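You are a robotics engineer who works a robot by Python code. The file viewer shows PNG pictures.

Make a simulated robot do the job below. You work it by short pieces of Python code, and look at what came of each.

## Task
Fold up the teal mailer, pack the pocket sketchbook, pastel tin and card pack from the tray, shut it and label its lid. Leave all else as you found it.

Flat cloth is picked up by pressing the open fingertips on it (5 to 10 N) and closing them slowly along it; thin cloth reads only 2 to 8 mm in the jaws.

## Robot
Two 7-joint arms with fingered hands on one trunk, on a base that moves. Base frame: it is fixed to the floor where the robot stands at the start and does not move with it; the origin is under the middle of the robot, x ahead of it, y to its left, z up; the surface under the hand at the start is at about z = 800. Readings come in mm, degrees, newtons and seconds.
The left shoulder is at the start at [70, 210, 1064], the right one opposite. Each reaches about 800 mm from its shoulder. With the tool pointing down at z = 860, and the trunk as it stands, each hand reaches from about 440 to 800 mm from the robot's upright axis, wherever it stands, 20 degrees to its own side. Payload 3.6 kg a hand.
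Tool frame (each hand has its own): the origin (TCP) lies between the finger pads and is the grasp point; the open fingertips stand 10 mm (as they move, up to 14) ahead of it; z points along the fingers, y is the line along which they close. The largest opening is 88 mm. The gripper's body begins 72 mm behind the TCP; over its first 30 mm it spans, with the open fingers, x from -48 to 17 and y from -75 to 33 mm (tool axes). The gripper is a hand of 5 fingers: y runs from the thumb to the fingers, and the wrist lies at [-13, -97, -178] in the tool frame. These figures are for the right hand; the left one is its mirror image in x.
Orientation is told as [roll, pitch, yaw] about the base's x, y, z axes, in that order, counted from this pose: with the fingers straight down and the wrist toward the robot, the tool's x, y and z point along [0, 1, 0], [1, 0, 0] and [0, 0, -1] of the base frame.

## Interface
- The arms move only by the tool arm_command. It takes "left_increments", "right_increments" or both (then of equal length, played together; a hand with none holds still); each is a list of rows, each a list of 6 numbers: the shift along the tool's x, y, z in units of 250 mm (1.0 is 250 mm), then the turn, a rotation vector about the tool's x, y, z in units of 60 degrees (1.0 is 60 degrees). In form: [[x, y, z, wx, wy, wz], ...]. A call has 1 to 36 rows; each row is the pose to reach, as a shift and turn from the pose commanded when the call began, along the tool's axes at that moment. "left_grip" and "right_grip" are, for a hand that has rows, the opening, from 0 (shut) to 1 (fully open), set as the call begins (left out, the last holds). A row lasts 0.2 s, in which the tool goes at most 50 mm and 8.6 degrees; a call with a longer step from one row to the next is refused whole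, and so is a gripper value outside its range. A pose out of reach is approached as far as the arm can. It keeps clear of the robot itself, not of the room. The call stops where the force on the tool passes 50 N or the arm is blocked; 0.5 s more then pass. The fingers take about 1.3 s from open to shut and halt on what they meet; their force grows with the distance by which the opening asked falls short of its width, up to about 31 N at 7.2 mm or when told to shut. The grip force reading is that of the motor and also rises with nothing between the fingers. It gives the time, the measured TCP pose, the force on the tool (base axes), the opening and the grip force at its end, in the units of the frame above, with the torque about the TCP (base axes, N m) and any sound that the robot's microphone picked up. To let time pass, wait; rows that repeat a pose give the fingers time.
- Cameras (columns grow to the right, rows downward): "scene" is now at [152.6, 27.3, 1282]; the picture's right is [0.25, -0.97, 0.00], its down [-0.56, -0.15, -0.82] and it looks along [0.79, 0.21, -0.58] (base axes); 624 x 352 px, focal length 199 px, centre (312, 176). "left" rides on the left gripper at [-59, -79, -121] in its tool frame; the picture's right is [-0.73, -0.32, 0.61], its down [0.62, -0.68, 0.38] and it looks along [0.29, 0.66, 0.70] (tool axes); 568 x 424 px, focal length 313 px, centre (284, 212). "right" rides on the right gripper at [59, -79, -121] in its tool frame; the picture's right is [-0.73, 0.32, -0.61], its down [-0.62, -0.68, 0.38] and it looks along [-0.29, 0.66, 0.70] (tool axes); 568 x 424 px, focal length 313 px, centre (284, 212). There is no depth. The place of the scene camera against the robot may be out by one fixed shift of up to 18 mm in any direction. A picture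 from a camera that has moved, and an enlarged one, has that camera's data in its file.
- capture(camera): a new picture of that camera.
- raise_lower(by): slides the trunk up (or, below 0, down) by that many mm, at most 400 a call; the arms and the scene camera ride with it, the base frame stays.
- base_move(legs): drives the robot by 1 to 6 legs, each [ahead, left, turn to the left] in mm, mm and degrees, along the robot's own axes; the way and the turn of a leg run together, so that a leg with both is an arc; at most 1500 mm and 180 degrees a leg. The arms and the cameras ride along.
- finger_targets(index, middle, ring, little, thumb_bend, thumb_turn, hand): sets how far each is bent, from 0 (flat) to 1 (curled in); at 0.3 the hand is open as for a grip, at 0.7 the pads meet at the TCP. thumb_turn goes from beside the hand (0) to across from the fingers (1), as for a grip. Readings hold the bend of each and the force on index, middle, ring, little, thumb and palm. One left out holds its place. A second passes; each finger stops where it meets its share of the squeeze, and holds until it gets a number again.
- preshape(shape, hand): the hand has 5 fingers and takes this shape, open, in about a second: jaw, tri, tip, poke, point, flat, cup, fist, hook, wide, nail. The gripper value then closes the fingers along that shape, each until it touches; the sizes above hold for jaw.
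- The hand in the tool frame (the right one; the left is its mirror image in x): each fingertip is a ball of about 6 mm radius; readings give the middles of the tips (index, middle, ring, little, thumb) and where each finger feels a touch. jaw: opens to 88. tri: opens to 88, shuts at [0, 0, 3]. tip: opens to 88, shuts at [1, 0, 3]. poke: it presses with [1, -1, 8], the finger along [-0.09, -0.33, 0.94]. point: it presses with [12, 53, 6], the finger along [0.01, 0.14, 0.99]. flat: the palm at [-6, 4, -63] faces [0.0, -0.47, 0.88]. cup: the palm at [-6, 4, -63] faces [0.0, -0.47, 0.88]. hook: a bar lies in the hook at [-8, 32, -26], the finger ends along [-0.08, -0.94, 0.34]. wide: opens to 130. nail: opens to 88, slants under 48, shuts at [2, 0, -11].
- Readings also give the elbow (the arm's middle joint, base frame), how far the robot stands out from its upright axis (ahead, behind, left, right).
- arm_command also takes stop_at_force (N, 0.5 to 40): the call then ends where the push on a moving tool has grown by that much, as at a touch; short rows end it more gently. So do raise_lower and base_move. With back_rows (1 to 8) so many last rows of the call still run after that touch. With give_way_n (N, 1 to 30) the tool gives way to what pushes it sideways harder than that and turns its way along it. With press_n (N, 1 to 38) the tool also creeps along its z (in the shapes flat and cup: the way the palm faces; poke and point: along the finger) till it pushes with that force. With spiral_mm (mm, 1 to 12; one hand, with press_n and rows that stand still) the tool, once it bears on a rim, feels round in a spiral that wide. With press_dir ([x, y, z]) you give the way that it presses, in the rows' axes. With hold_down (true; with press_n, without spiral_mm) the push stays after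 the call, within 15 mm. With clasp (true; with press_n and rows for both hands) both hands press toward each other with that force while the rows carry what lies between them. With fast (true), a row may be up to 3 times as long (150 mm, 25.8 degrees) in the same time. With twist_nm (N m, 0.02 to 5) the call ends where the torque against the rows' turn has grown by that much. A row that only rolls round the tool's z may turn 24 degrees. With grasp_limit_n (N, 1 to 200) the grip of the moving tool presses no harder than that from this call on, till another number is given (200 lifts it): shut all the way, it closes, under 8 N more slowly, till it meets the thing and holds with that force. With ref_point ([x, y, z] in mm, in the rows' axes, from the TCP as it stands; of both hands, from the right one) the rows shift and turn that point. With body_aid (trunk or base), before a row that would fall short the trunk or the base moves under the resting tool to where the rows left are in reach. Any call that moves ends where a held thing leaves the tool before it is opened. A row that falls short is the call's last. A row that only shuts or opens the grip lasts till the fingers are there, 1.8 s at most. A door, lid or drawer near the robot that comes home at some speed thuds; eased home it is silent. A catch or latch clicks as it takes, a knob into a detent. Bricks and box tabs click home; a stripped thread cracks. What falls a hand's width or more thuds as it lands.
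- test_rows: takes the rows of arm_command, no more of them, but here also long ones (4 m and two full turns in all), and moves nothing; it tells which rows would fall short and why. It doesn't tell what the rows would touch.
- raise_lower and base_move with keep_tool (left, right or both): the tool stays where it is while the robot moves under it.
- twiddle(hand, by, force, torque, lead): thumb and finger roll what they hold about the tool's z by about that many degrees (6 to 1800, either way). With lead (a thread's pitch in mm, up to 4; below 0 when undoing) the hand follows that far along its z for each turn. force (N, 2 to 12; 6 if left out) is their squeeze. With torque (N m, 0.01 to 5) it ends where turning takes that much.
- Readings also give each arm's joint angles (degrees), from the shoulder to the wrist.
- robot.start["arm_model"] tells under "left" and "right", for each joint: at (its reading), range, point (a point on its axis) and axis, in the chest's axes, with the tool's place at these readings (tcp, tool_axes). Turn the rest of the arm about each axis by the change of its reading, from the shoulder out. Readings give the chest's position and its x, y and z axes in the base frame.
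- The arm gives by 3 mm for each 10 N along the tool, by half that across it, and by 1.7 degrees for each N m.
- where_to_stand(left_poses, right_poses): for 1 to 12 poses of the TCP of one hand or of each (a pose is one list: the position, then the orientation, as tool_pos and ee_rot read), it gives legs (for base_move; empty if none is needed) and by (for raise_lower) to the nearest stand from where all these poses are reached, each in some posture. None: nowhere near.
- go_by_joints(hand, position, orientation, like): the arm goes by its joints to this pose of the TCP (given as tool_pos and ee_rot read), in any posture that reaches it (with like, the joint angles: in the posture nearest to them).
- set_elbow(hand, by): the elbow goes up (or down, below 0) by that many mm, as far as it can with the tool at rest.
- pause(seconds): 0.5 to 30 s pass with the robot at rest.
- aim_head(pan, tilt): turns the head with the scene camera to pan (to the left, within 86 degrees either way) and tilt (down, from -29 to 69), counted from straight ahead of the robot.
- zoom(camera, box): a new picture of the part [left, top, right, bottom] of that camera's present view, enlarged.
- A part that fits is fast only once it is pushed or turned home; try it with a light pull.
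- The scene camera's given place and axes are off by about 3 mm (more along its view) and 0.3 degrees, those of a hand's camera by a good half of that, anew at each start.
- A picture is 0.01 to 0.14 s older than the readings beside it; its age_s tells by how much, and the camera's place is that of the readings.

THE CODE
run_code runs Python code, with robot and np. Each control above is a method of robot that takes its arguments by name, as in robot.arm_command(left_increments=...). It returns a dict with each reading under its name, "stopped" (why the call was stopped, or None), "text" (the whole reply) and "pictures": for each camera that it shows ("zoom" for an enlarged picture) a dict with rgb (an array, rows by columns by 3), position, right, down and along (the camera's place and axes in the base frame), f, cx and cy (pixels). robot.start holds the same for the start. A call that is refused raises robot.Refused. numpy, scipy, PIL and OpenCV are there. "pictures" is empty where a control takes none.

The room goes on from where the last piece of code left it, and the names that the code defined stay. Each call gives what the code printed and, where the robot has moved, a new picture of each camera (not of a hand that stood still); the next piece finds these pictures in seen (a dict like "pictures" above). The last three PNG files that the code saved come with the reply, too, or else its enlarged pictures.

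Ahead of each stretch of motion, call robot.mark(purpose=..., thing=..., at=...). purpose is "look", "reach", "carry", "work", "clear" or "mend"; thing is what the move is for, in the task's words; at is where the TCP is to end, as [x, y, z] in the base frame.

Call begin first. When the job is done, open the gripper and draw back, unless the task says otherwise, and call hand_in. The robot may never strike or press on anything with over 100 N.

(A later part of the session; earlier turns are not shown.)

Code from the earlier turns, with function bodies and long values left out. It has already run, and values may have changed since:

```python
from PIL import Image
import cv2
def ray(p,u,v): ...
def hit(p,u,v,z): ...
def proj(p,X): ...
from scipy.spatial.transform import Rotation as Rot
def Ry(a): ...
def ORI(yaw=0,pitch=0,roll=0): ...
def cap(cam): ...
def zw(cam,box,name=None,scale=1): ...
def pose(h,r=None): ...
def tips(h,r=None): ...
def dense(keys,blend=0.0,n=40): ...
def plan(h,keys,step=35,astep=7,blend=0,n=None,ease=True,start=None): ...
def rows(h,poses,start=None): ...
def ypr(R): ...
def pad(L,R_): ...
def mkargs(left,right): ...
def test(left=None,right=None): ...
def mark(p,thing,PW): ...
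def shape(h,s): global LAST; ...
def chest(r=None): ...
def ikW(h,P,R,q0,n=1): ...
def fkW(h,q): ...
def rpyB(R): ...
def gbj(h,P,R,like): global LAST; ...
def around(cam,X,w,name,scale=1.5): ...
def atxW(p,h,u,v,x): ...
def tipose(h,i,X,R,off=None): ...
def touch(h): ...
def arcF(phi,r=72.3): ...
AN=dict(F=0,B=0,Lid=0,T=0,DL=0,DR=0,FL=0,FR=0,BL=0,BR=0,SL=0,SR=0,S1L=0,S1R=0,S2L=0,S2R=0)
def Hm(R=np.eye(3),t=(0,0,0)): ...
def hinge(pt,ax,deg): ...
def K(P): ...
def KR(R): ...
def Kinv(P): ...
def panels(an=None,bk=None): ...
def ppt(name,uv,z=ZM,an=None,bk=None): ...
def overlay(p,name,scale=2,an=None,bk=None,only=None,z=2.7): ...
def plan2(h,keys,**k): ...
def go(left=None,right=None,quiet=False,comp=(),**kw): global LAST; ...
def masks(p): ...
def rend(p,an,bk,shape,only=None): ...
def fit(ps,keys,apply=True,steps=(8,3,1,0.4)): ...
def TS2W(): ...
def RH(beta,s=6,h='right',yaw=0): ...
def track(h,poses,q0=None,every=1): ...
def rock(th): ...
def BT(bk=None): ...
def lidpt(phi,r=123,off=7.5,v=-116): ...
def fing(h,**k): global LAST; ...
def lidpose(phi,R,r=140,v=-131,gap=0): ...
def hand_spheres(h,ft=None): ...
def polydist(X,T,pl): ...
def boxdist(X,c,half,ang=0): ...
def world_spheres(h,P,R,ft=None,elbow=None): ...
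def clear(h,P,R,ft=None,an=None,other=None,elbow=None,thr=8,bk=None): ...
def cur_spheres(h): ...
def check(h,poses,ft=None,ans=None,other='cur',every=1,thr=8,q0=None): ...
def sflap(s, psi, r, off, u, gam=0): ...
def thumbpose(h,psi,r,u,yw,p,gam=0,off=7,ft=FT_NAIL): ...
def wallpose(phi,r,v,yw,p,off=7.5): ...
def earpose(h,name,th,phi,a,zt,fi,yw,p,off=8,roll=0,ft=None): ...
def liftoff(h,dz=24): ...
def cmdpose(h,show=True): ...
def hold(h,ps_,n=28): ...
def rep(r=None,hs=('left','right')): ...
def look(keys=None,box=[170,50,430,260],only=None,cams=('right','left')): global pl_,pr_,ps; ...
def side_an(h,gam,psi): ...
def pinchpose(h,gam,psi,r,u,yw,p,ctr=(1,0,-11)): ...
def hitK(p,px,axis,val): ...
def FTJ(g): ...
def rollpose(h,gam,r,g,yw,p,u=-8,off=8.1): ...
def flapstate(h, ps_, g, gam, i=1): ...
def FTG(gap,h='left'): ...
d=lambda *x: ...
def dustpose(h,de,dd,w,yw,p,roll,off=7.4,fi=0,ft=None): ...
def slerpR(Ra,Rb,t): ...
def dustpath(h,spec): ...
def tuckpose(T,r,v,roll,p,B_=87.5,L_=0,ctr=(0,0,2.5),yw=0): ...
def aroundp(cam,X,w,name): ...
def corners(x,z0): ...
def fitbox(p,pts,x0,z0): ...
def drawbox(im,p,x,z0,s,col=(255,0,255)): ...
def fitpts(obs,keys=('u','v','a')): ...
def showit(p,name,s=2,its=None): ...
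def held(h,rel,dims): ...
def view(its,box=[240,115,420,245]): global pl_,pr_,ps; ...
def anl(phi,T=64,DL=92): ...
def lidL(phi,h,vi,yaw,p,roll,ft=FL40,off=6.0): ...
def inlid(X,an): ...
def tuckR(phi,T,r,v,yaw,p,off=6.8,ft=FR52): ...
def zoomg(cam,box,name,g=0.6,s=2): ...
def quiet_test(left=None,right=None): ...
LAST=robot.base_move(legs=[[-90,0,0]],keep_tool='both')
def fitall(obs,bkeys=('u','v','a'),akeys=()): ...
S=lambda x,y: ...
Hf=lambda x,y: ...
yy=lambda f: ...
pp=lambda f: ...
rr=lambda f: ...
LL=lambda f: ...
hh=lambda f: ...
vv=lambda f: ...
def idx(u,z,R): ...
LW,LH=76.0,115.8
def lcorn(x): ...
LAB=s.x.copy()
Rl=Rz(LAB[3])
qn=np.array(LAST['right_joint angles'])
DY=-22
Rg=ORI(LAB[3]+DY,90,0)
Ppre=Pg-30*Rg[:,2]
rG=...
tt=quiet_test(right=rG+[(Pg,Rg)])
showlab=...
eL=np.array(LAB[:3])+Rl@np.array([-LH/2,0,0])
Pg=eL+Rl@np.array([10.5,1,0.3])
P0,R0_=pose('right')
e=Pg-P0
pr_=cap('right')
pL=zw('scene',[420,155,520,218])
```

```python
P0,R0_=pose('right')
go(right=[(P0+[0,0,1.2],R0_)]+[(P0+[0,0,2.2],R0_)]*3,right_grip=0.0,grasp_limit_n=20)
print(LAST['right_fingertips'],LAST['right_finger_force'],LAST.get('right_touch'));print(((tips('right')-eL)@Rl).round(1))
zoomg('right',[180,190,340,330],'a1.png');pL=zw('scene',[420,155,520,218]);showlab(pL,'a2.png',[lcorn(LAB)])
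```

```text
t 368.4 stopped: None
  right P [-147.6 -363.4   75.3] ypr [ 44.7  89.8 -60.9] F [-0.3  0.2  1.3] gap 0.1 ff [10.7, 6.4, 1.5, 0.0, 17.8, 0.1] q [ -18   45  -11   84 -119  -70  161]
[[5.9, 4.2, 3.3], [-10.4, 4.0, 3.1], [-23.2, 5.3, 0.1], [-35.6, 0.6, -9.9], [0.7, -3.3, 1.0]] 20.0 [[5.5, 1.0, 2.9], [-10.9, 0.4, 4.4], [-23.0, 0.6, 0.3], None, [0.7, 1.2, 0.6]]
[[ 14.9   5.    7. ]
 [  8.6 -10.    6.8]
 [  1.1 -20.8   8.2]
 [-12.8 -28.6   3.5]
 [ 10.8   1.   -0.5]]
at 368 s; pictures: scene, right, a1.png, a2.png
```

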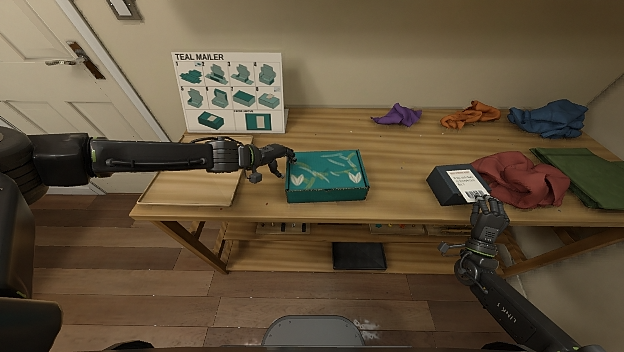

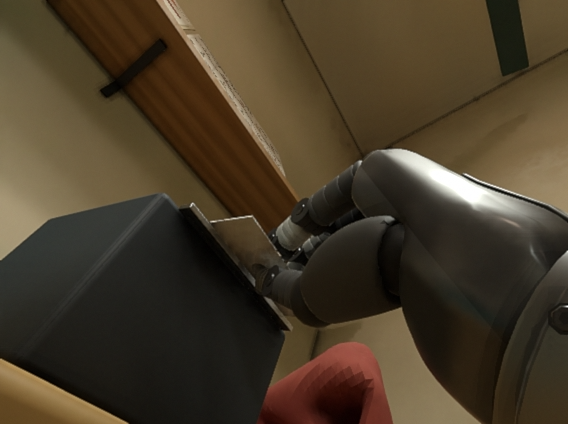

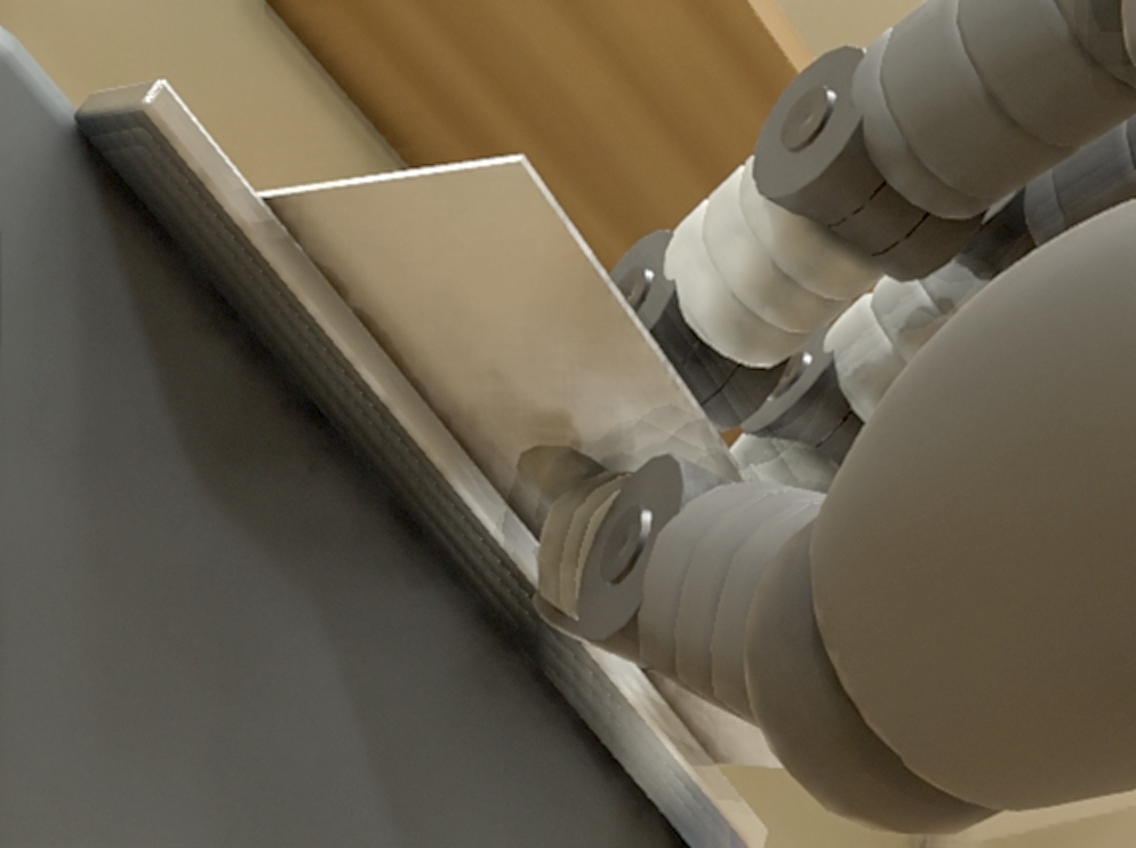

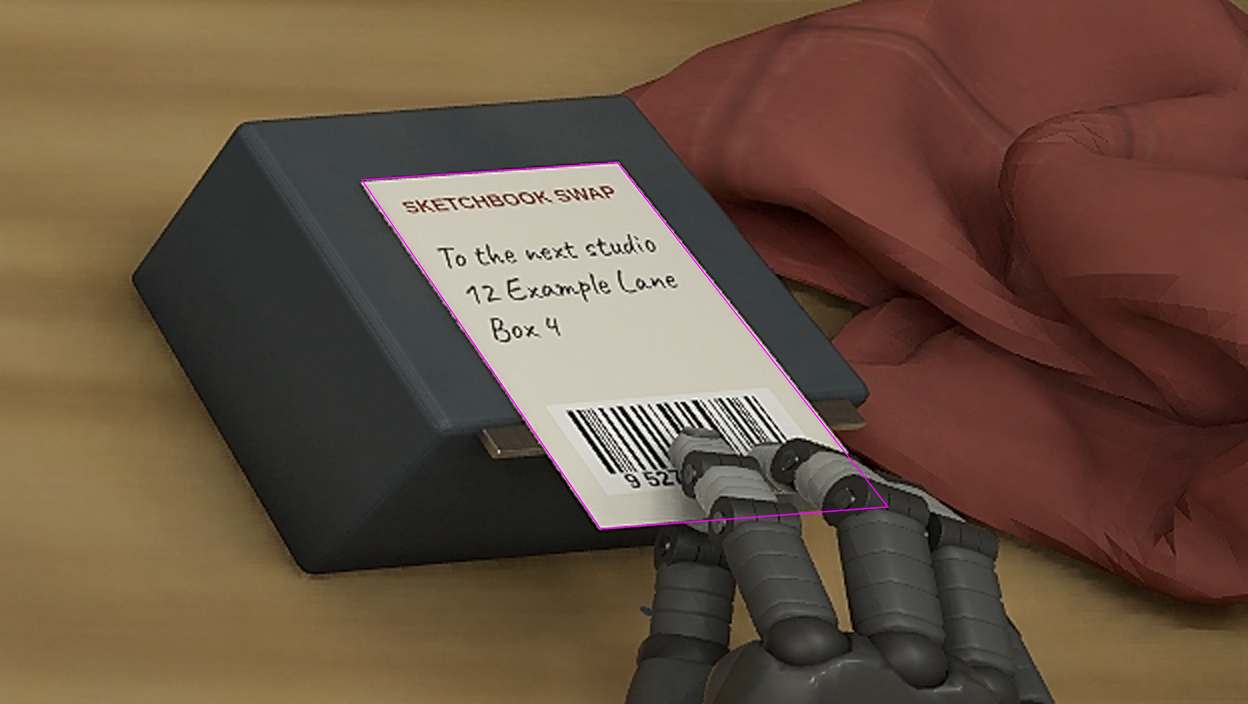

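```python
P0,R0_=pose('right')
mark('carry','label',K((-42,-20,115)))
go(right=[(P0+Rl@np.array(x),R0_) for x in ((-1.5,0,2),(-4,0,6),(-7,0,11),(-10,0,17),(-13,0,25),(-16,0,34))],stop_at_force=9)
print(LAST['right_fingertips'],LAST['right_finger_force'],LAST.get('right_touch'))
pr_=zoomg('right',[60,100,380,340],'a1.png');pL=zw('scene',[420,145,520,215]);showlab(pL,'a2.png',[lcorn(LAB)])
```

```text
t 370.5 stopped: None
  right P [-162.6 -365.9  108.9] ypr [  6.   89.8 -22.1] F [-0.6 -0.1  0.4] gap 0.1 ff [11.4, 6.2, 0.1, 0.0, 18.3, 0.1] q [ -26   48   -4   94 -115  -68  157]
[[6.1, 4.1, 3.3], [-9.7, 3.3, 3.7], [-22.9, 3.1, -1.6], [-35.6, 0.6, -9.9], [1.9, -1.9, 0.8]] 19.7 [[7.0, 1.1, 3.5], [-10.0, 1.0, 3.2], None, None, [0.4, 1.2, 2.5]]
at 370 s; pictures: scene, right, a1.png, a2.png
```

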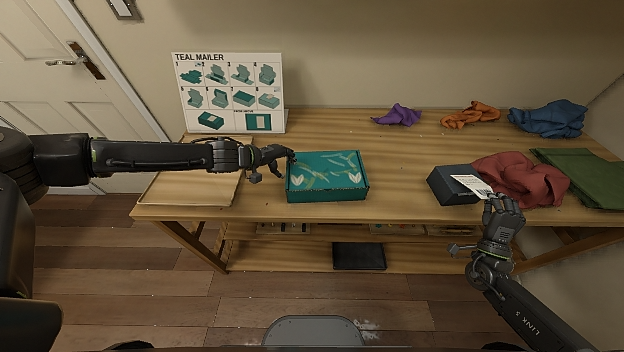

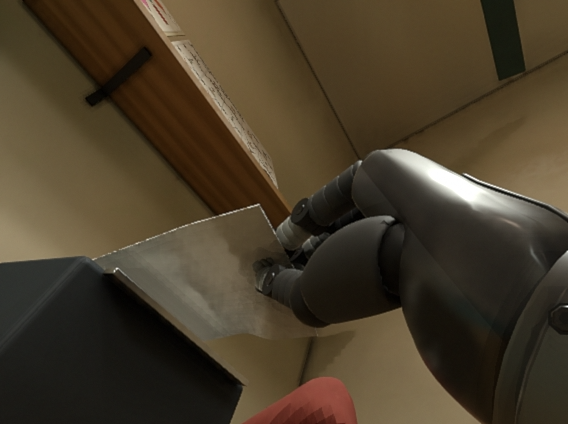

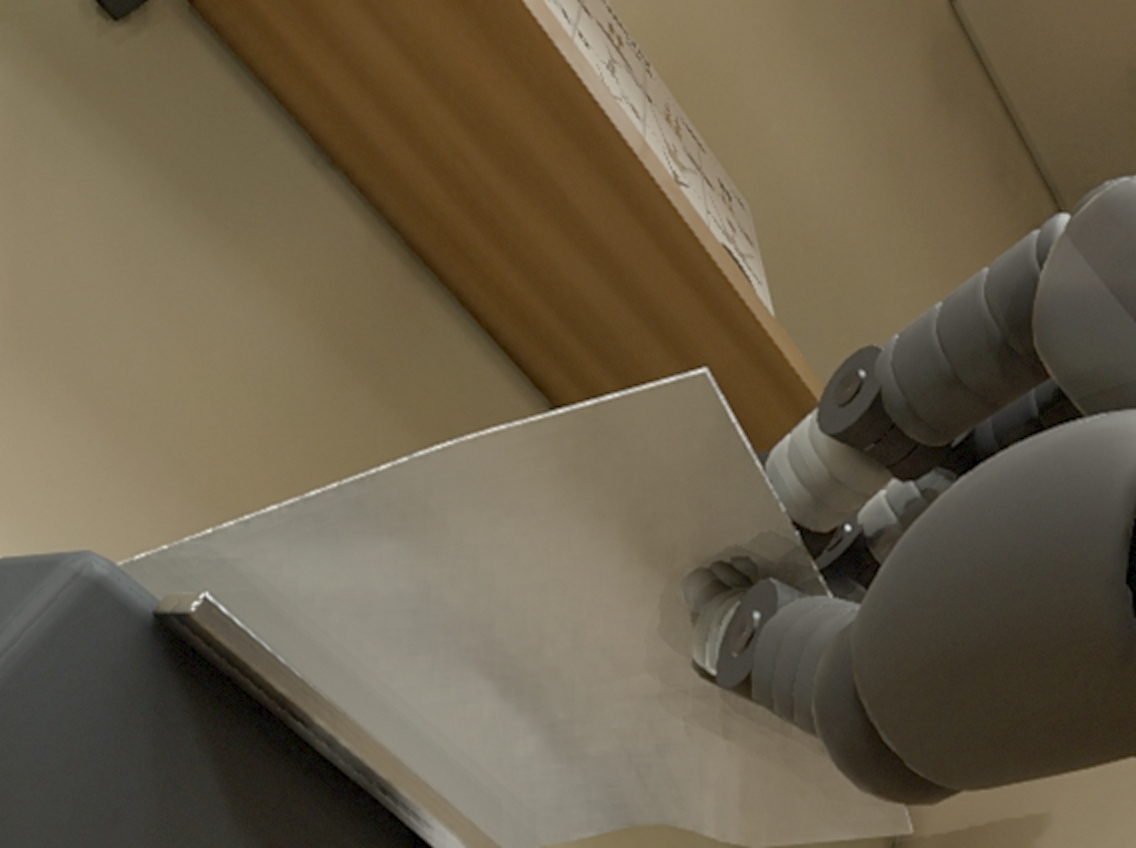

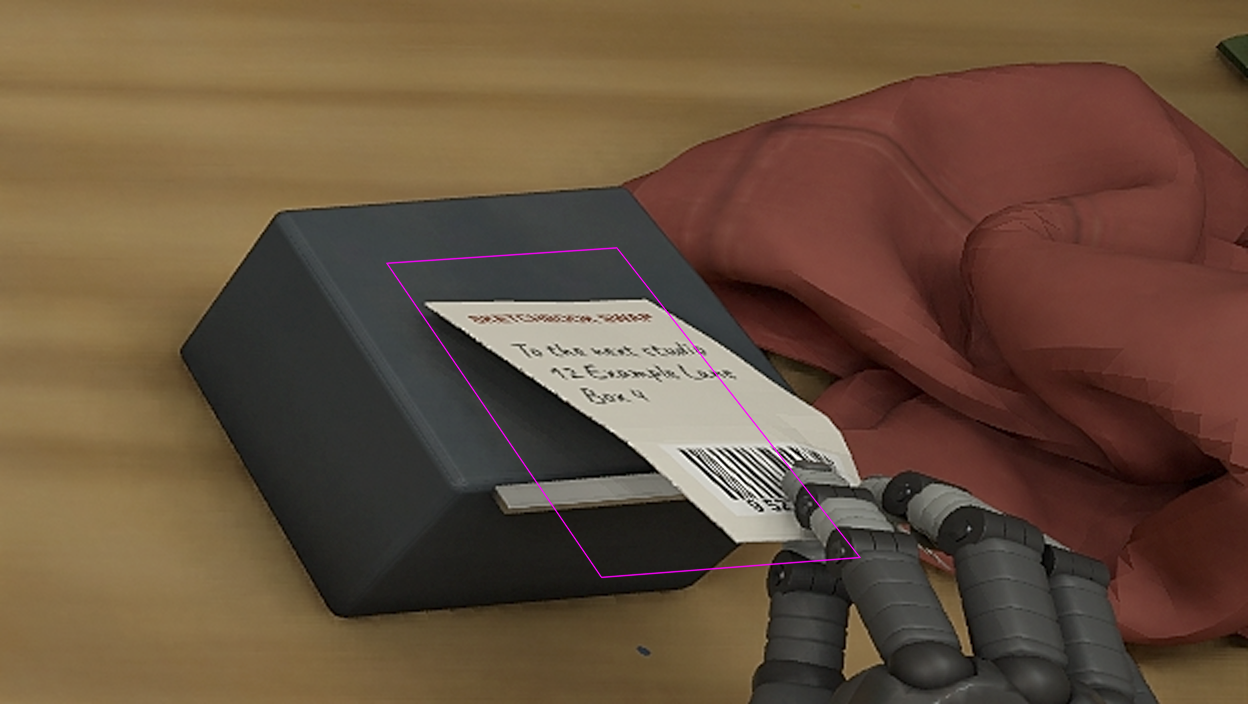

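```python
P0,R0_=pose('right')
Rh2=KR(ORI(DY,88,0));Ph=K((-46,-19,160))
rH=plan('right',[(P0+[-4,8,50],R0_),((-135,-200,168),slerpR(R0_,Rh2,0.5)),(Ph,Rh2)],step=32,astep=6,blend=30)
check('right',rH,ans=[dict(AN,Lid=90)]*30,other='cur',thr=25,every=2)
tt=quiet_test(right=rH);print(tt)
if 'every row' in tt:
    go(right=rH,comp=['right'])
    print(LAST['right_fingertips'],LAST.get('right_touch'))
    pS=zoomg('scene',[285,130,395,215],'a1.png',0.85);pl_=zoomg('left',[0,0,568,424],'a2.png',0.85);pr_=zoomg('right',[0,0,568,424],'a3.png',0.85)
```

```text
0 [-164. -363.  125.] q [ -29   45    1   98 -117  -63  157]  []
2 [-160. -323.  161.] q [ -30   44    3  110 -113  -57  146]  []
4 [-148. -264.  164.] q [ -25   39   -5  114 -112  -55  134]  []
6 [-136. -205.  167.] q [ -19   33  -13  117 -112  -54  124]  []
8 [-124. -146.  166.] q [ -12   26  -21  116 -114  -54  115]  []
10 [-112.  -87.  164.] q [  -7   19  -29  112 -116  -56  109]  []
12 [-99. -27. 162.] q [  -1   12  -36  106 -117  -58  104]  []
14 [-87.  32. 160.] q [   4    5  -41   98 -119  -62  101]  []
15 [-84.  45. 160.] q [   6    3  -42   95 -120  -63  100]  []
every row is in reach
cmd offset right [-0.6  0.5 -1. ]
t 374.8 stopped: None
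  right P [-84.6  45.7 160. ] ypr [-11.   88.2  -7.6] F [-0.8 -0.4 -1.4] gap 0.1 ff [9.9, 7.9, 0.1, 0.0, 17.9, 0.0] q [   7    5  -45   96 -117  -65   98]
[[6.4, 3.8, 4.4], [-4.9, 4.3, 3.1], [-22.7, -0.6, -2.9], [-35.6, 0.6, -9.9], [2.1, -2.9, 0.9]] [[6.4, 0.8, 3.0], [-4.8, 0.4, 1.6], None, None, [1.7, 0.9, 1.2]]
at 375 s; pictures: scene, right, a1.png, a2.png, a3.png
```

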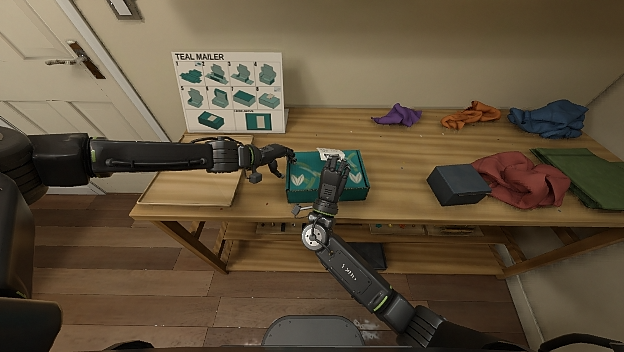

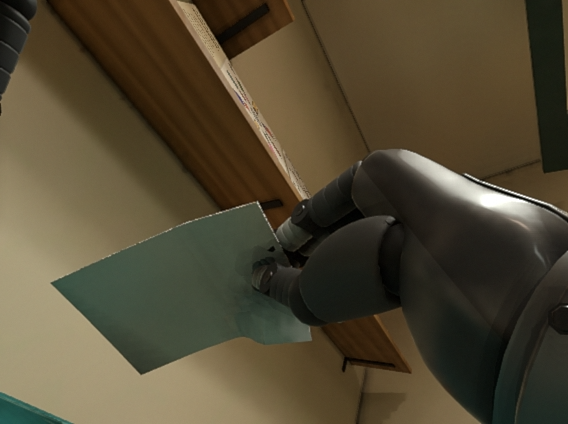

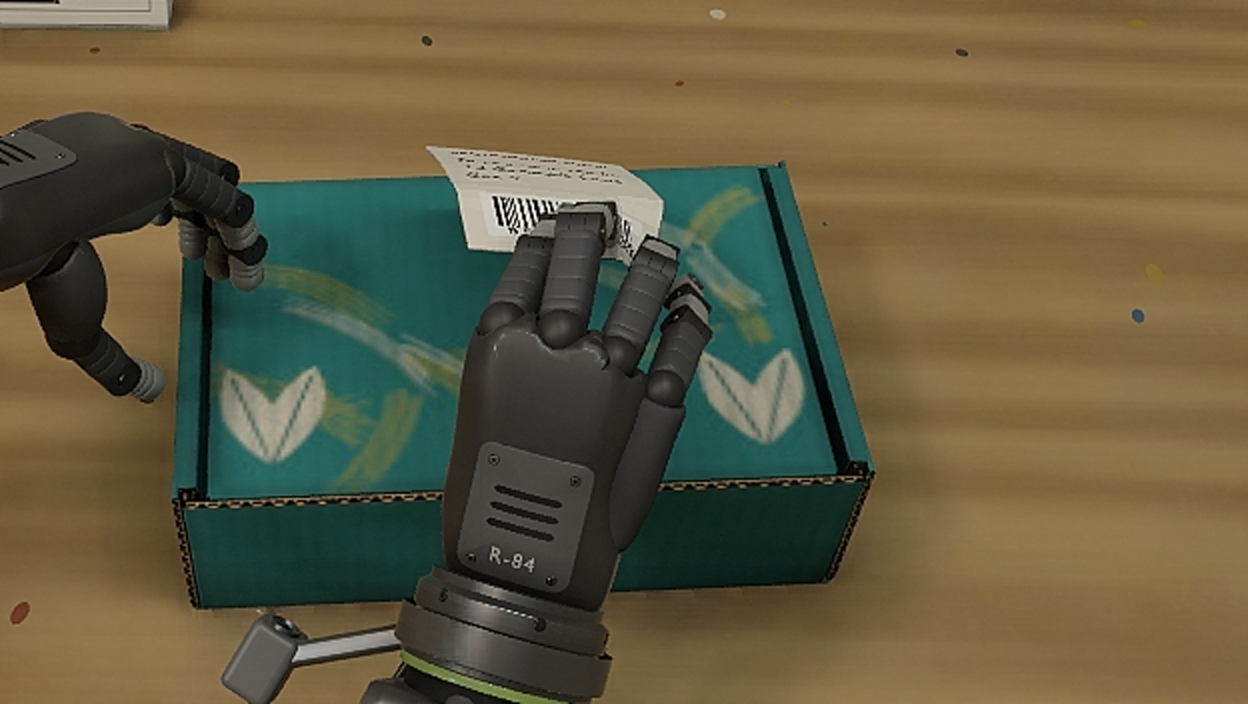

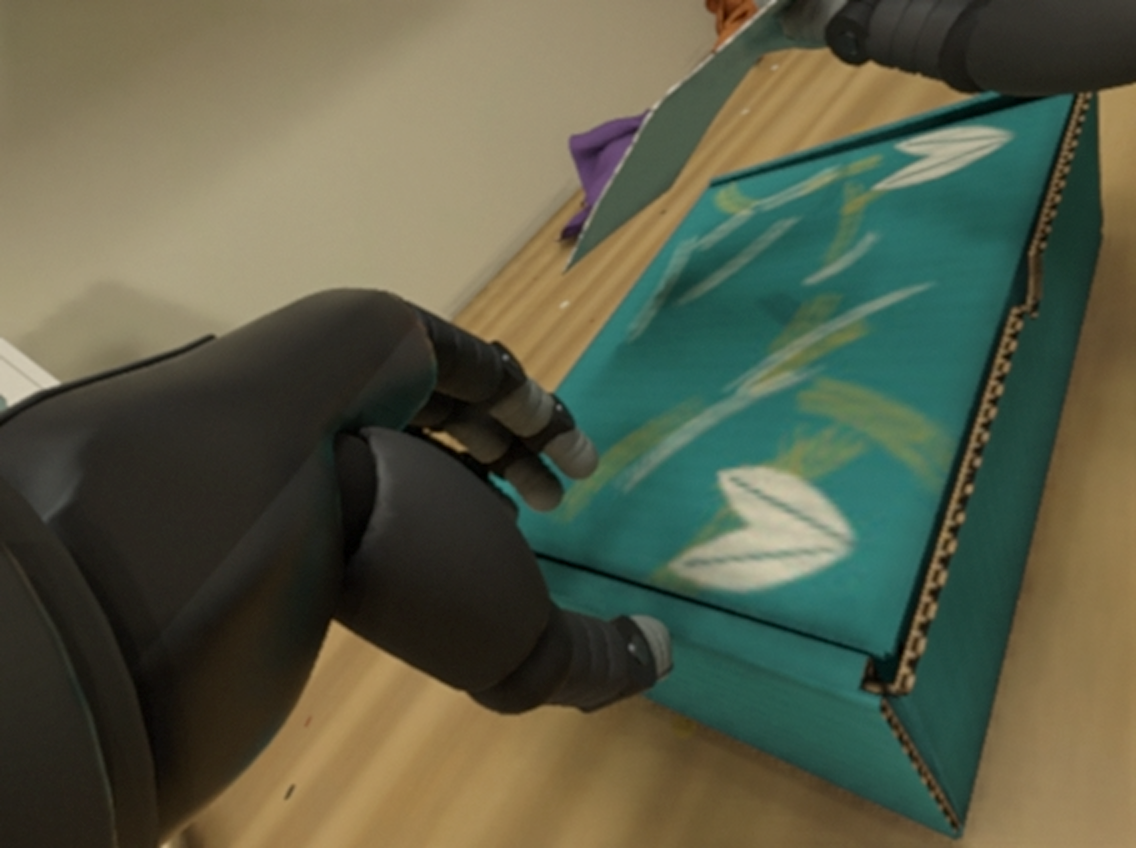

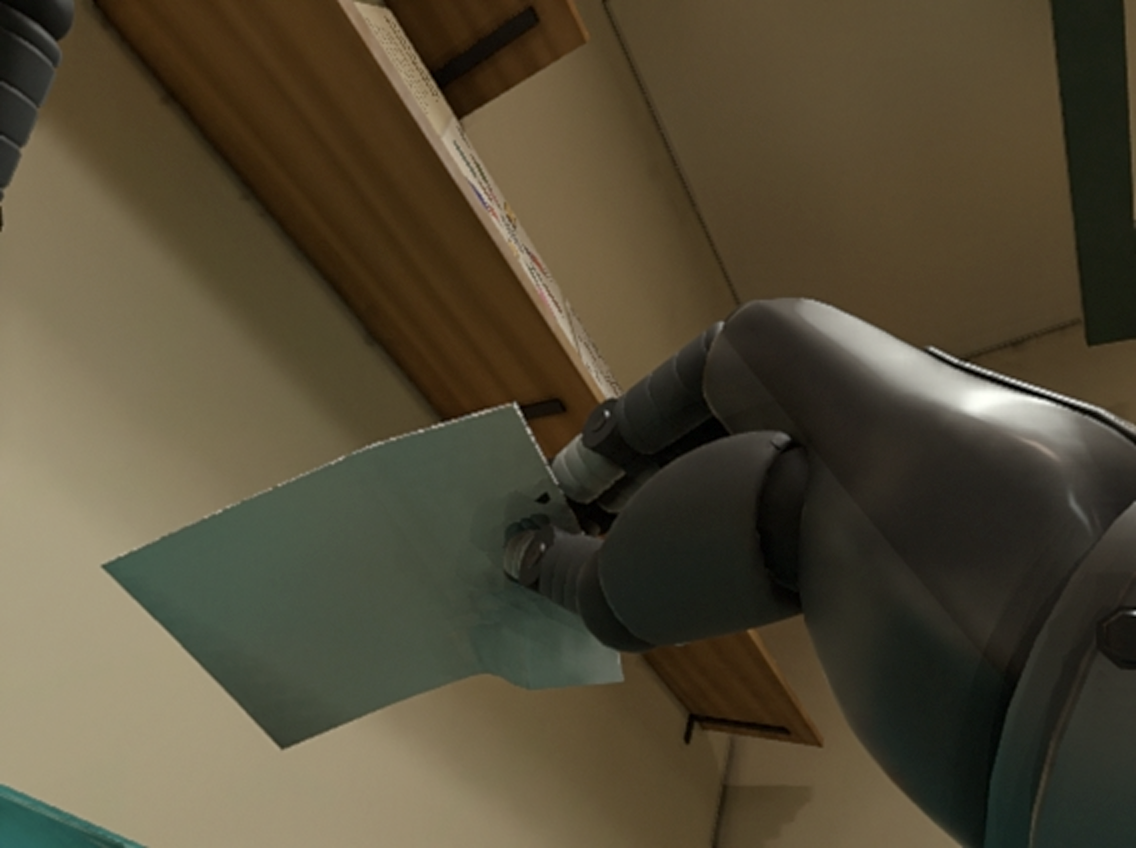

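```python
def tri(obs):
    A=np.zeros((3,3));b=np.zeros(3);rs=[]
    for p,px in obs:
        o,dd=ray(p,px[0]/2,px[1]/2);dd=dd/np.linalg.norm(dd);M=np.eye(3)-np.outer(dd,dd);A+=M;b+=M@o;rs.append((o,dd))
    X=np.linalg.solve(A,b);return X,[round(float(np.linalg.norm(np.cross(X-o,dd))),1) for o,dd in rs]
LC={}
for k,obs in dict(FL=[(pS,(427,146)),(pl_,(566,271)),(pr_,(103,566))],FR=[(pS,(619,166)),(pl_,(671,187)),(pr_,(282,749))],NL=[(pS,(469,248)),(pr_,(516,403))],ML=[(pS,(457,188)),(pl_,(652,110))],MR=[(pS,(663,201)),(pr_,(528,689))]).items():
    X,e=tri(obs);LC[k]=X;print(k,Kinv(X).round(1),e)
print(np.linalg.norm(LC['FL']-LC['FR']),np.linalg.norm(LC['FL']-LC['NL']),np.linalg.norm(LC['FL']-LC['ML']),np.linalg.norm(LC['ML']-LC['NL']))
print(Kinv(pose('right')[0]),Kinv(tips('right')).round(1))
print(Kinv(tips('left')).round(1))
```

```text
FL [ 45.  27. 121.] [1.3, 1.1, 1.0]
FR [ 44.2 -46.9 108.8] [0.6, 0.8, 0.8]
NL [-55.8  21.4 169.3] [0.9, 0.9]
ML [-17.5  22.9 159.8] [0.3, 0.3]
MR [-20.2 -53.7 145.3] [7.2, 7.2]
74.8914177165019 111.91204529335458 73.62437964665155 39.54872135330665
[-46.25035501 -18.40495335 160.        ] [[-39.6 -14.2 163.6]
 [-45.1 -24.1 164.2]
 [-57.5 -38.3 159.6]
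 [-68.8 -47.6 161.1]
 [-44.7 -16.8 157.1]]
[[ -2.8  97.4 105.1]
 [  7.4 106.6 101.4]
 [ 17.7 117.3 101.8]
 [ 26.  128.5 110.2]
 [-37.1 133.9  87.1]]
at 375 s; pictures: none, as the robot has not moved
```

```python
Pr,Rr=pose('right');KRm=KR(np.eye(3))
ev=(LC['FL']-LC['FR']);ev/=np.linalg.norm(ev)
el_=(LC['FL']-LC['NL']);print('edge squareness',np.degrees(np.arcsin(el_@ev/np.linalg.norm(el_))).round(1))
ax=np.cross(ev,KRm[:,1]);Q1=Rot.from_rotvec(ax/np.linalg.norm(ax)*np.arcsin(np.linalg.norm(ax))).as_matrix()
Nn=LC['NL']-38*ev;Nt=Rr.T@(Nn-Pr)
for k in ('NL','ML','FL','FR'): print(k,(KRm.T@Q1@(LC[k]-Nn)).round(1))
m=KRm.T@Q1@(LC['ML']-LC['NL']);b0=np.degrees(np.arctan2(-m[2],m[0]));print('b0',b0,'Nt',Nt.round(1))
Rlev=Q1@Rr
def labpose(u,v,z,b):
    R=KRm@Ry(b-b0)@KRm.T@Rlev
    return (K((u,v,z))-R@Nt,R)
ftR=np.array(LAST['right_fingertips']);ansC=[dict(AN,Lid=92,T=88,F=86)]*40
seq=[labpose(-38.6,-19.7,147,22),labpose(-38.6,-19.7,137,22),labpose(-44.6,-19.7,128,27),labpose(-49.5,-19.7,110,32)]
print([ypr(KRm.T@s[1]) for s in seq])
check('right',seq,ft=ftR,ans=ansC,other=None,thr=20)
FL30=FTG(28,'left')
for yw in (-55,-70):
    Rw=KR(ORI(yw,0,0))
    sl=[(K((25,50,118)),Rw),(K((36,-19,84)),Rw),(K((-45,-10,81)),Rw)]
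    check('left',sl,ft=FL30,ans=ansC,other=world_spheres('right',*seq[-1],ftR),thr=10)
    print(quiet_test(left=plan('left',sl,step=30)))
```

```text
edge squareness -0.7
NL [ 0. 38.  0.]
ML [38.3 38.4 -9.7]
FL [100.8  36.7 -48.7]
FR [100.8 -38.2 -48.7]
b0 14.134555242855866 Nt [ -1.7   2.8 -10.2]
[array([ 43.3,  76.9, -64.4]), array([ 43.3,  76.9, -64.4]), array([ 31.9,  73. , -52.7]), array([ 25.1,  68.5, -45.4])]
0 [-67.  43. 143.] q [   7    8  -44   97 -111  -57   89]  []
1 [-67.  43. 133.] q [   7    8  -44   95 -113  -57   91]  []
2 [-74.  42. 123.] q [   5    8  -43   99 -107  -55   85]  []
3 [-79.  42. 104.] q [   3    8  -43  100 -103  -54   81]  ['F-th 12', 'Lid-th 14', 'T-th 16']
0 [-18. 118. 118.] q [ 86  28 -96  86  81 -45   9]  []
1 [-2. 50. 84.] q [ 76  15 -87  72  73 -48   8]  ['B-tip2 9', 'Lid-tip0 -0', 'Lid-tip1 0', 'Lid-tip4 1']
2 [-84.  54.  81.] q [ 78  23 -93  96  61 -50  29]  ['Lid-tip0 -0', 'Lid-tip1 0', 'Lid-tip4 1', 'OTHER th-f0 -7']
every row is in reach
0 [-18. 118. 118.] q [  96   24 -113   79  115  -36  -24]  []
1 [-2. 50. 84.] q [ 78  13 -90  65  93 -48 -20]  ['Lid-tip0 0', 'Lid-tip1 0', 'Lid-tip4 1']
2 [-84.  54.  81.] q [ 76  23 -90  91  75 -48   2]  ['Lid-tip0 -0', 'Lid-tip1 0', 'Lid-tip4 1', 'OTHER f0-tip2 -1']
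every row is in reach
at 375 s; pictures: scene
```

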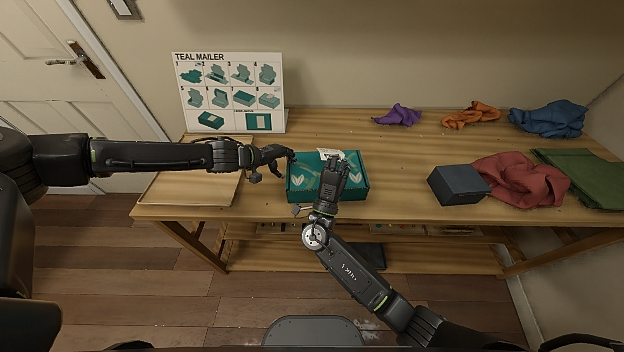

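```python
Rw=KR(ORI(-62,0,0))
rI=plan('right',[labpose(-35,-19.7,148,22)],step=8,astep=3)
lI=plan('left',[(K((0,100,118)),slerpR(pose('left')[1],Rw,0.5)),(K((24,70,118)),Rw)],step=20,astep=6,blend=10)
print(len(rI),len(lI));tt=quiet_test(left=lI,right=rI) if len(lI)==len(rI) else quiet_test(*pad(list(lI),list(rI)));print(tt)
if 'every row' in tt:
    go(left=lI,right=rI,left_grip=0.22,comp=['left','right'])
    print(LAST['right_fingertips'],LAST.get('right_touch'),LAST['left_fingertips'])
    Pr,Rr=pose('right');Nn=Pr+Rr@Nt
    TG=np.array([K((58,18.3,75)),K((58,-57.7,75)),K((-58,-57.7,71)),K((-58,18.3,71))])
    pS=zw('scene',[285,130,395,215]);pl_=cap('left');pr_=cap('right')
    for p,n in ((pS,'a1.png'),(pl_,'a2.png'),(pr_,'a3.png')): showlab(p,n,[TG])
    print(Kinv(Nn))
```

```text
6 6
every row is in reach
cmd offset left [-0.2 -0.9  0.5]
cmd offset right [ 1.6 -1.1 -0.3]
t 377.3 stopped: None
  left P [-20.  137.9 119. ] ypr [-58.6  -0.   -0.1] F [-0.4 -0.6  0.1] gap 27.7 ff [0.0, 0.1, 0.0, 0.1, 0.0, 0.0] q [ 82  31 -91  85  88 -48  -6]
  right P [-61.9  41.4 144.6] ypr [ 46.2  77.1 -63.6] F [-0.3 -0.1 -0.2] gap 0.1 ff [11.1, 5.9, 0.0, 0.1, 17.3, 0.1] q [   7    7  -43   97 -112  -56   89]
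[[7.1, 3.9, 4.2], [-7.8, 3.6, 2.7], [-22.7, -0.6, -2.9], [-35.6, 0.6, -9.9], [3.6, -3.0, 1.0]] [[6.9, 1.3, 3.2], [-7.4, 0.1, 1.4], None, None, [2.7, 0.5, 1.6]] [[-5.3, 20.4, 3.0], [8.8, 21.1, 3.8], [23.5, 21.6, -0.4], [35.7, 22.5, -11.4], [0.2, -20.8, 2.5]]
[-33.38608181 -21.40663504 148.70206087]
at 377 s; pictures: scene, right, left, a1.png, a2.png, a3.png
```

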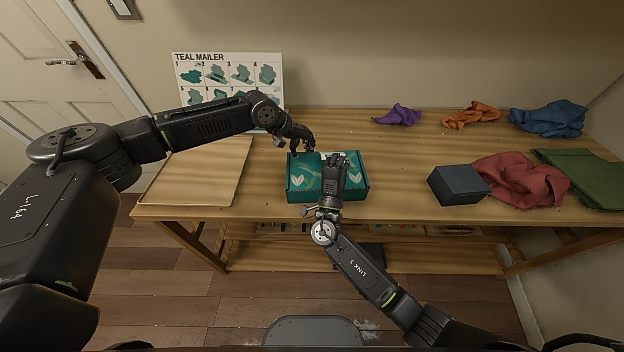

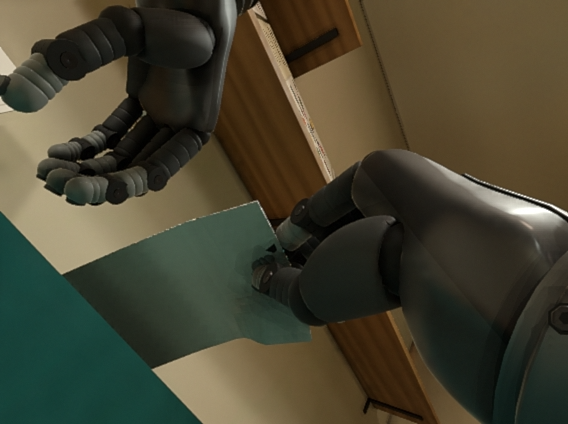

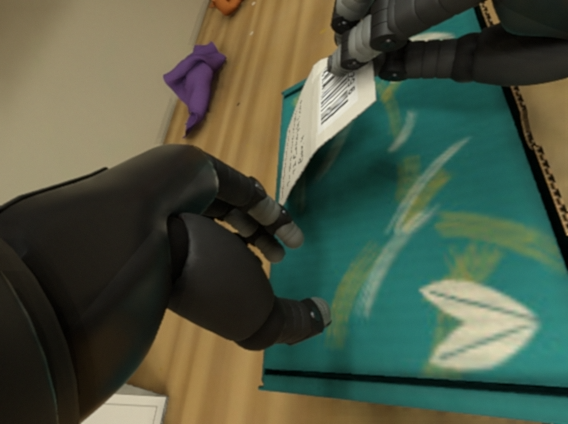

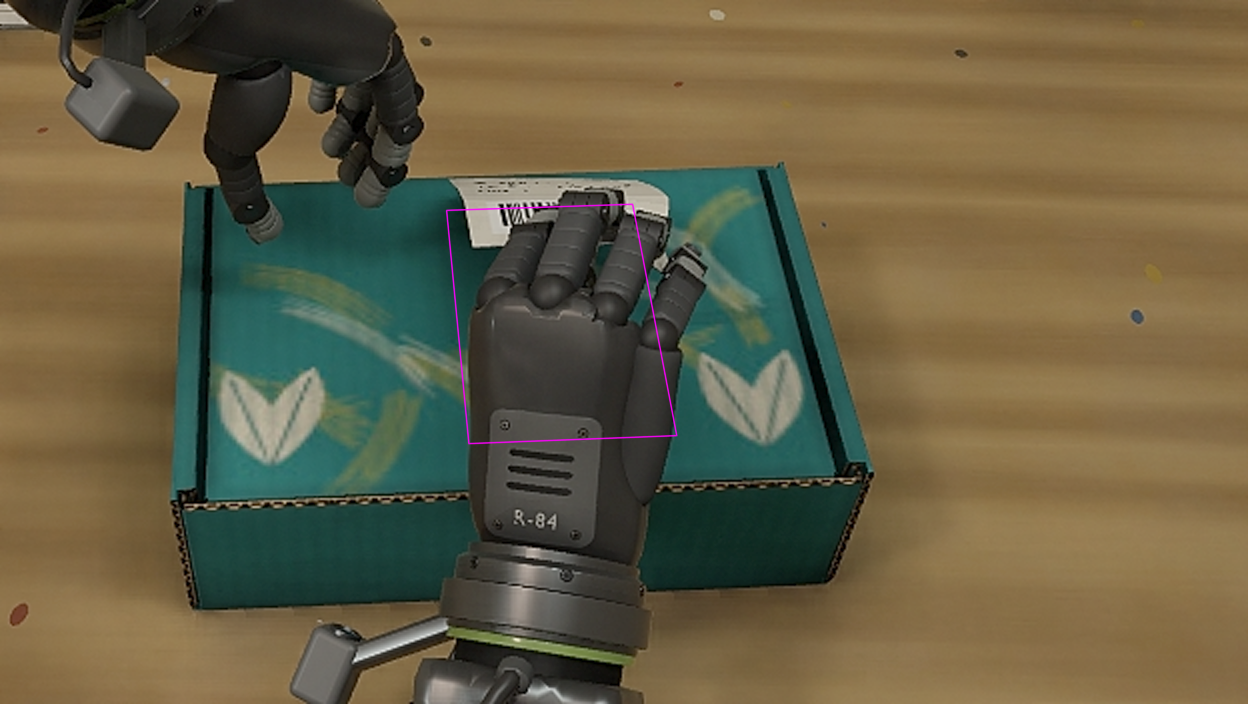

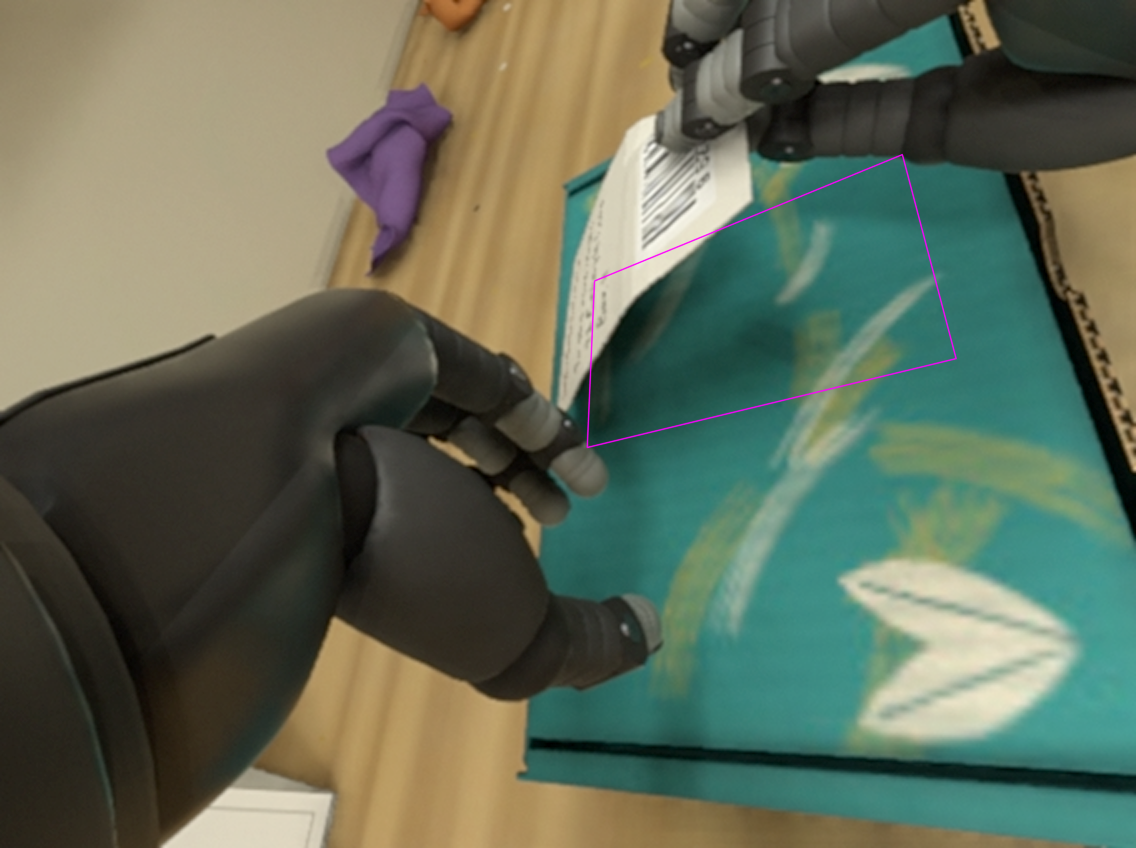

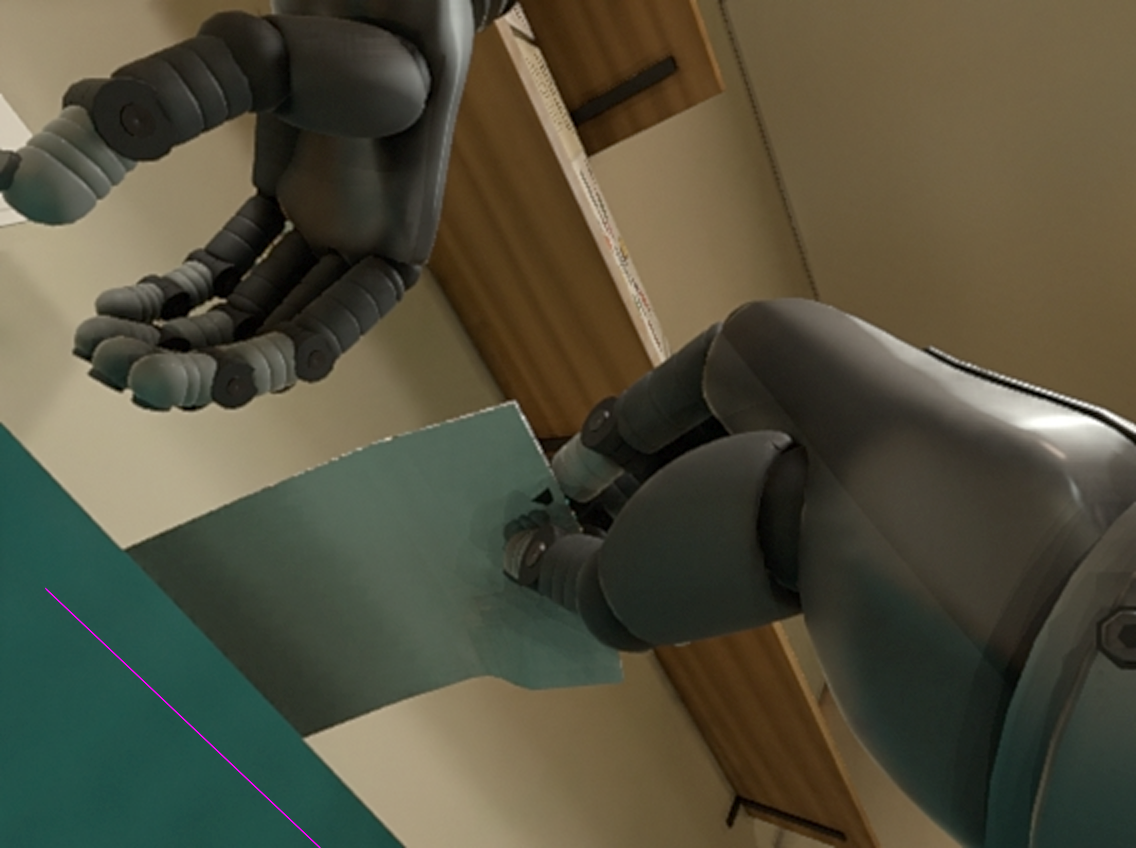

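```python
for k,obs in dict(FL=[(pS,(449,178)),(pl_,(563,420))],NL=[(pS,(472,247)),(pr_,(516,402)),(pl_,(752,202))],ML=[(pS,(462,199)),(pl_,(636,298))]).items():
    X,e=tri(obs);print(k,Kinv(X).round(1),e)
Pr,Rr=pose('right')
for k in ('NL','ML','FL','FR'):
    loc=(Q1.T@Rlev).T@(LC[k]-Nn0) if 'Nn0' in globals() else (Q1.T@Rlev).T@(LC[k]-(LC['NL']-38*ev))+Nt
    print('pred',k,Kinv(Pr+Rr@loc).round(1))
zoomg('left',[240,110,380,250],'a1.png',0.8);zoomg('scene',[318,143,350,165],'a2.png',0.8)
# box check from left cam
for nm,px in (('BL outer',(519,775)),('lid BL',(531,738)),('BR outer',(565,184))): print(nm,Kinv(hit(pl_,px[0]/2,px[1]/2,75)).round(1))
```

```text
FL [52.  18.5 97.9] [0.6, 0.6]
NL [-35.3  16.8 149.2] [1.6, 1.4, 0.3]
ML [ -2.3  19.  139.5] [0.4, 0.4]
pred NL [-33.5  16.6 148.9]
pred ML [  3.2  17.1 134.1]
pred FL [59.7 15.7 86.9]
pred FR [ 59.9 -59.1  86.5]
BL outer [ 78.6 123.1  75. ]
lid BL [ 74.8 112.9  75. ]
BR outer [  78.3 -126.    75. ]
at 377 s; pictures: a1.png, a2.png
```

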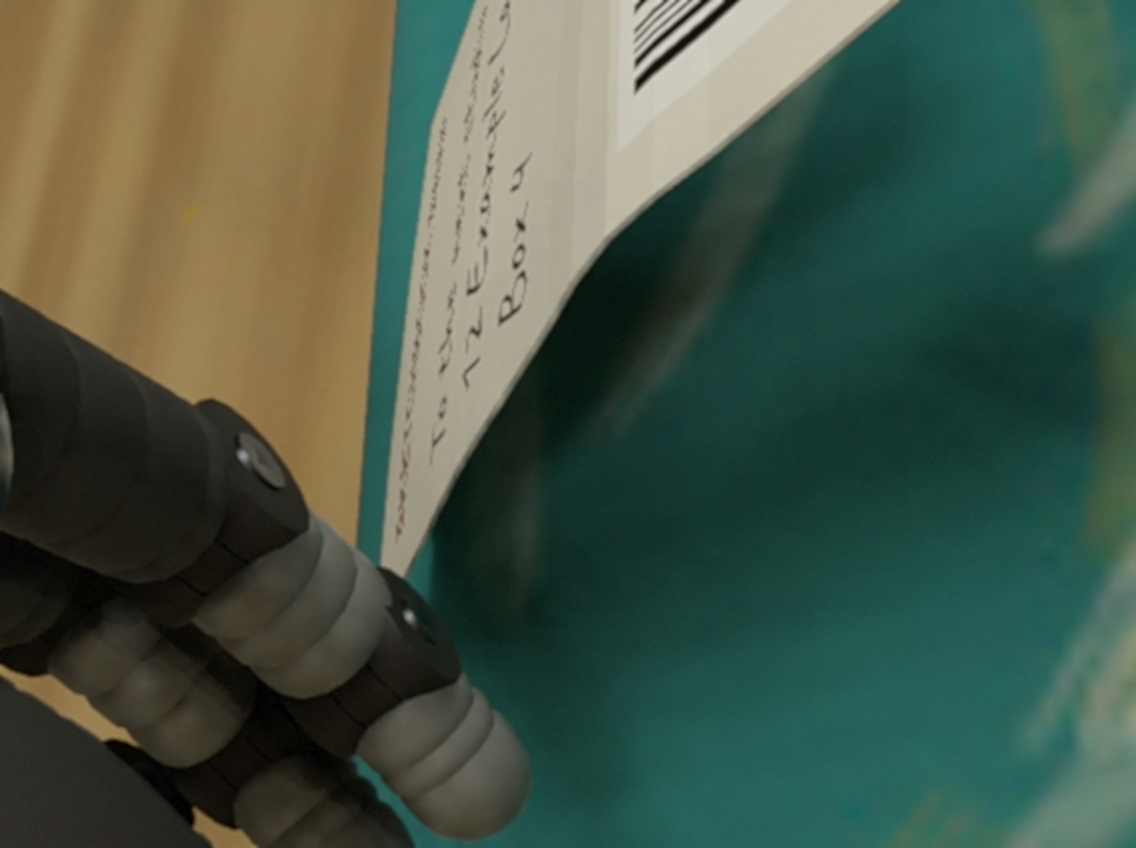

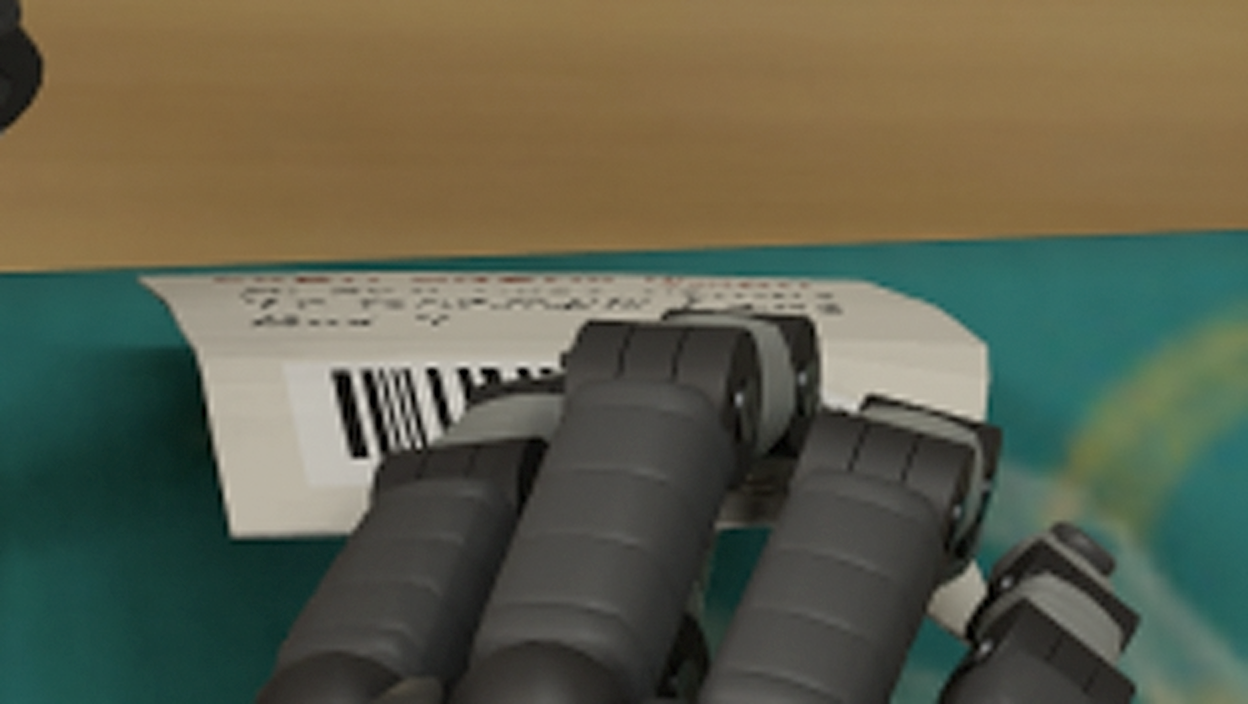

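```python
qa=zw('left',[240,110,380,250]);qb=zw('scene',[318,143,350,165])
for k,obs in dict(FL=[(qb,(140,277)),(qa,(374,632))],FR=[(qb,(862,281)),(qa,(432,123))]).items():
    X,e=tri(obs);print(k,Kinv(X).round(1),e);LC[k+'2']=X
print(np.linalg.norm(LC['FL2']-LC['FR2']),np.linalg.norm(LC['FL2']-K((-35.3,16.8,149.2))))
# right-camera constraint: left edge passes (125,549), right edge (304,738)
for k,a_,b_ in (('FL2',(125,549),(300,474)),('FR2',(304,738),(470,678))):
    o,d1=ray(pr_,a_[0]/2,a_[1]/2);_,d2=ray(pr_,b_[0]/2,b_[1]/2);n=np.cross(d1,d2);n/=np.linalg.norm(n);print(k,'off plane',((LC[k]-o)@n).round(1),(KRm.T@n).round(2))
for c in ('position',): print(Kinv(qa[c]),Kinv(qb[c]),Kinv(pr_[c]))
```

```text
FL [58.9 17.6 91.7] [0.3, 0.3]
FR [ 56.9 -57.2  89.6] [0.2, 0.2]
74.93770414466024 110.41003616251508
FL2 off plane -2.8 [-0.21 -0.94 -0.26]
FR2 off plane -3.1 [-0.42 -0.72 -0.54]
[-65.53246881 111.91296594 239.8       ] [-418.77979173   65.59027646  547.28291098] [-129.90377251   63.20120904   68.5       ]
at 377 s; pictures: 852_zoom.png, 853_zoom.png
```

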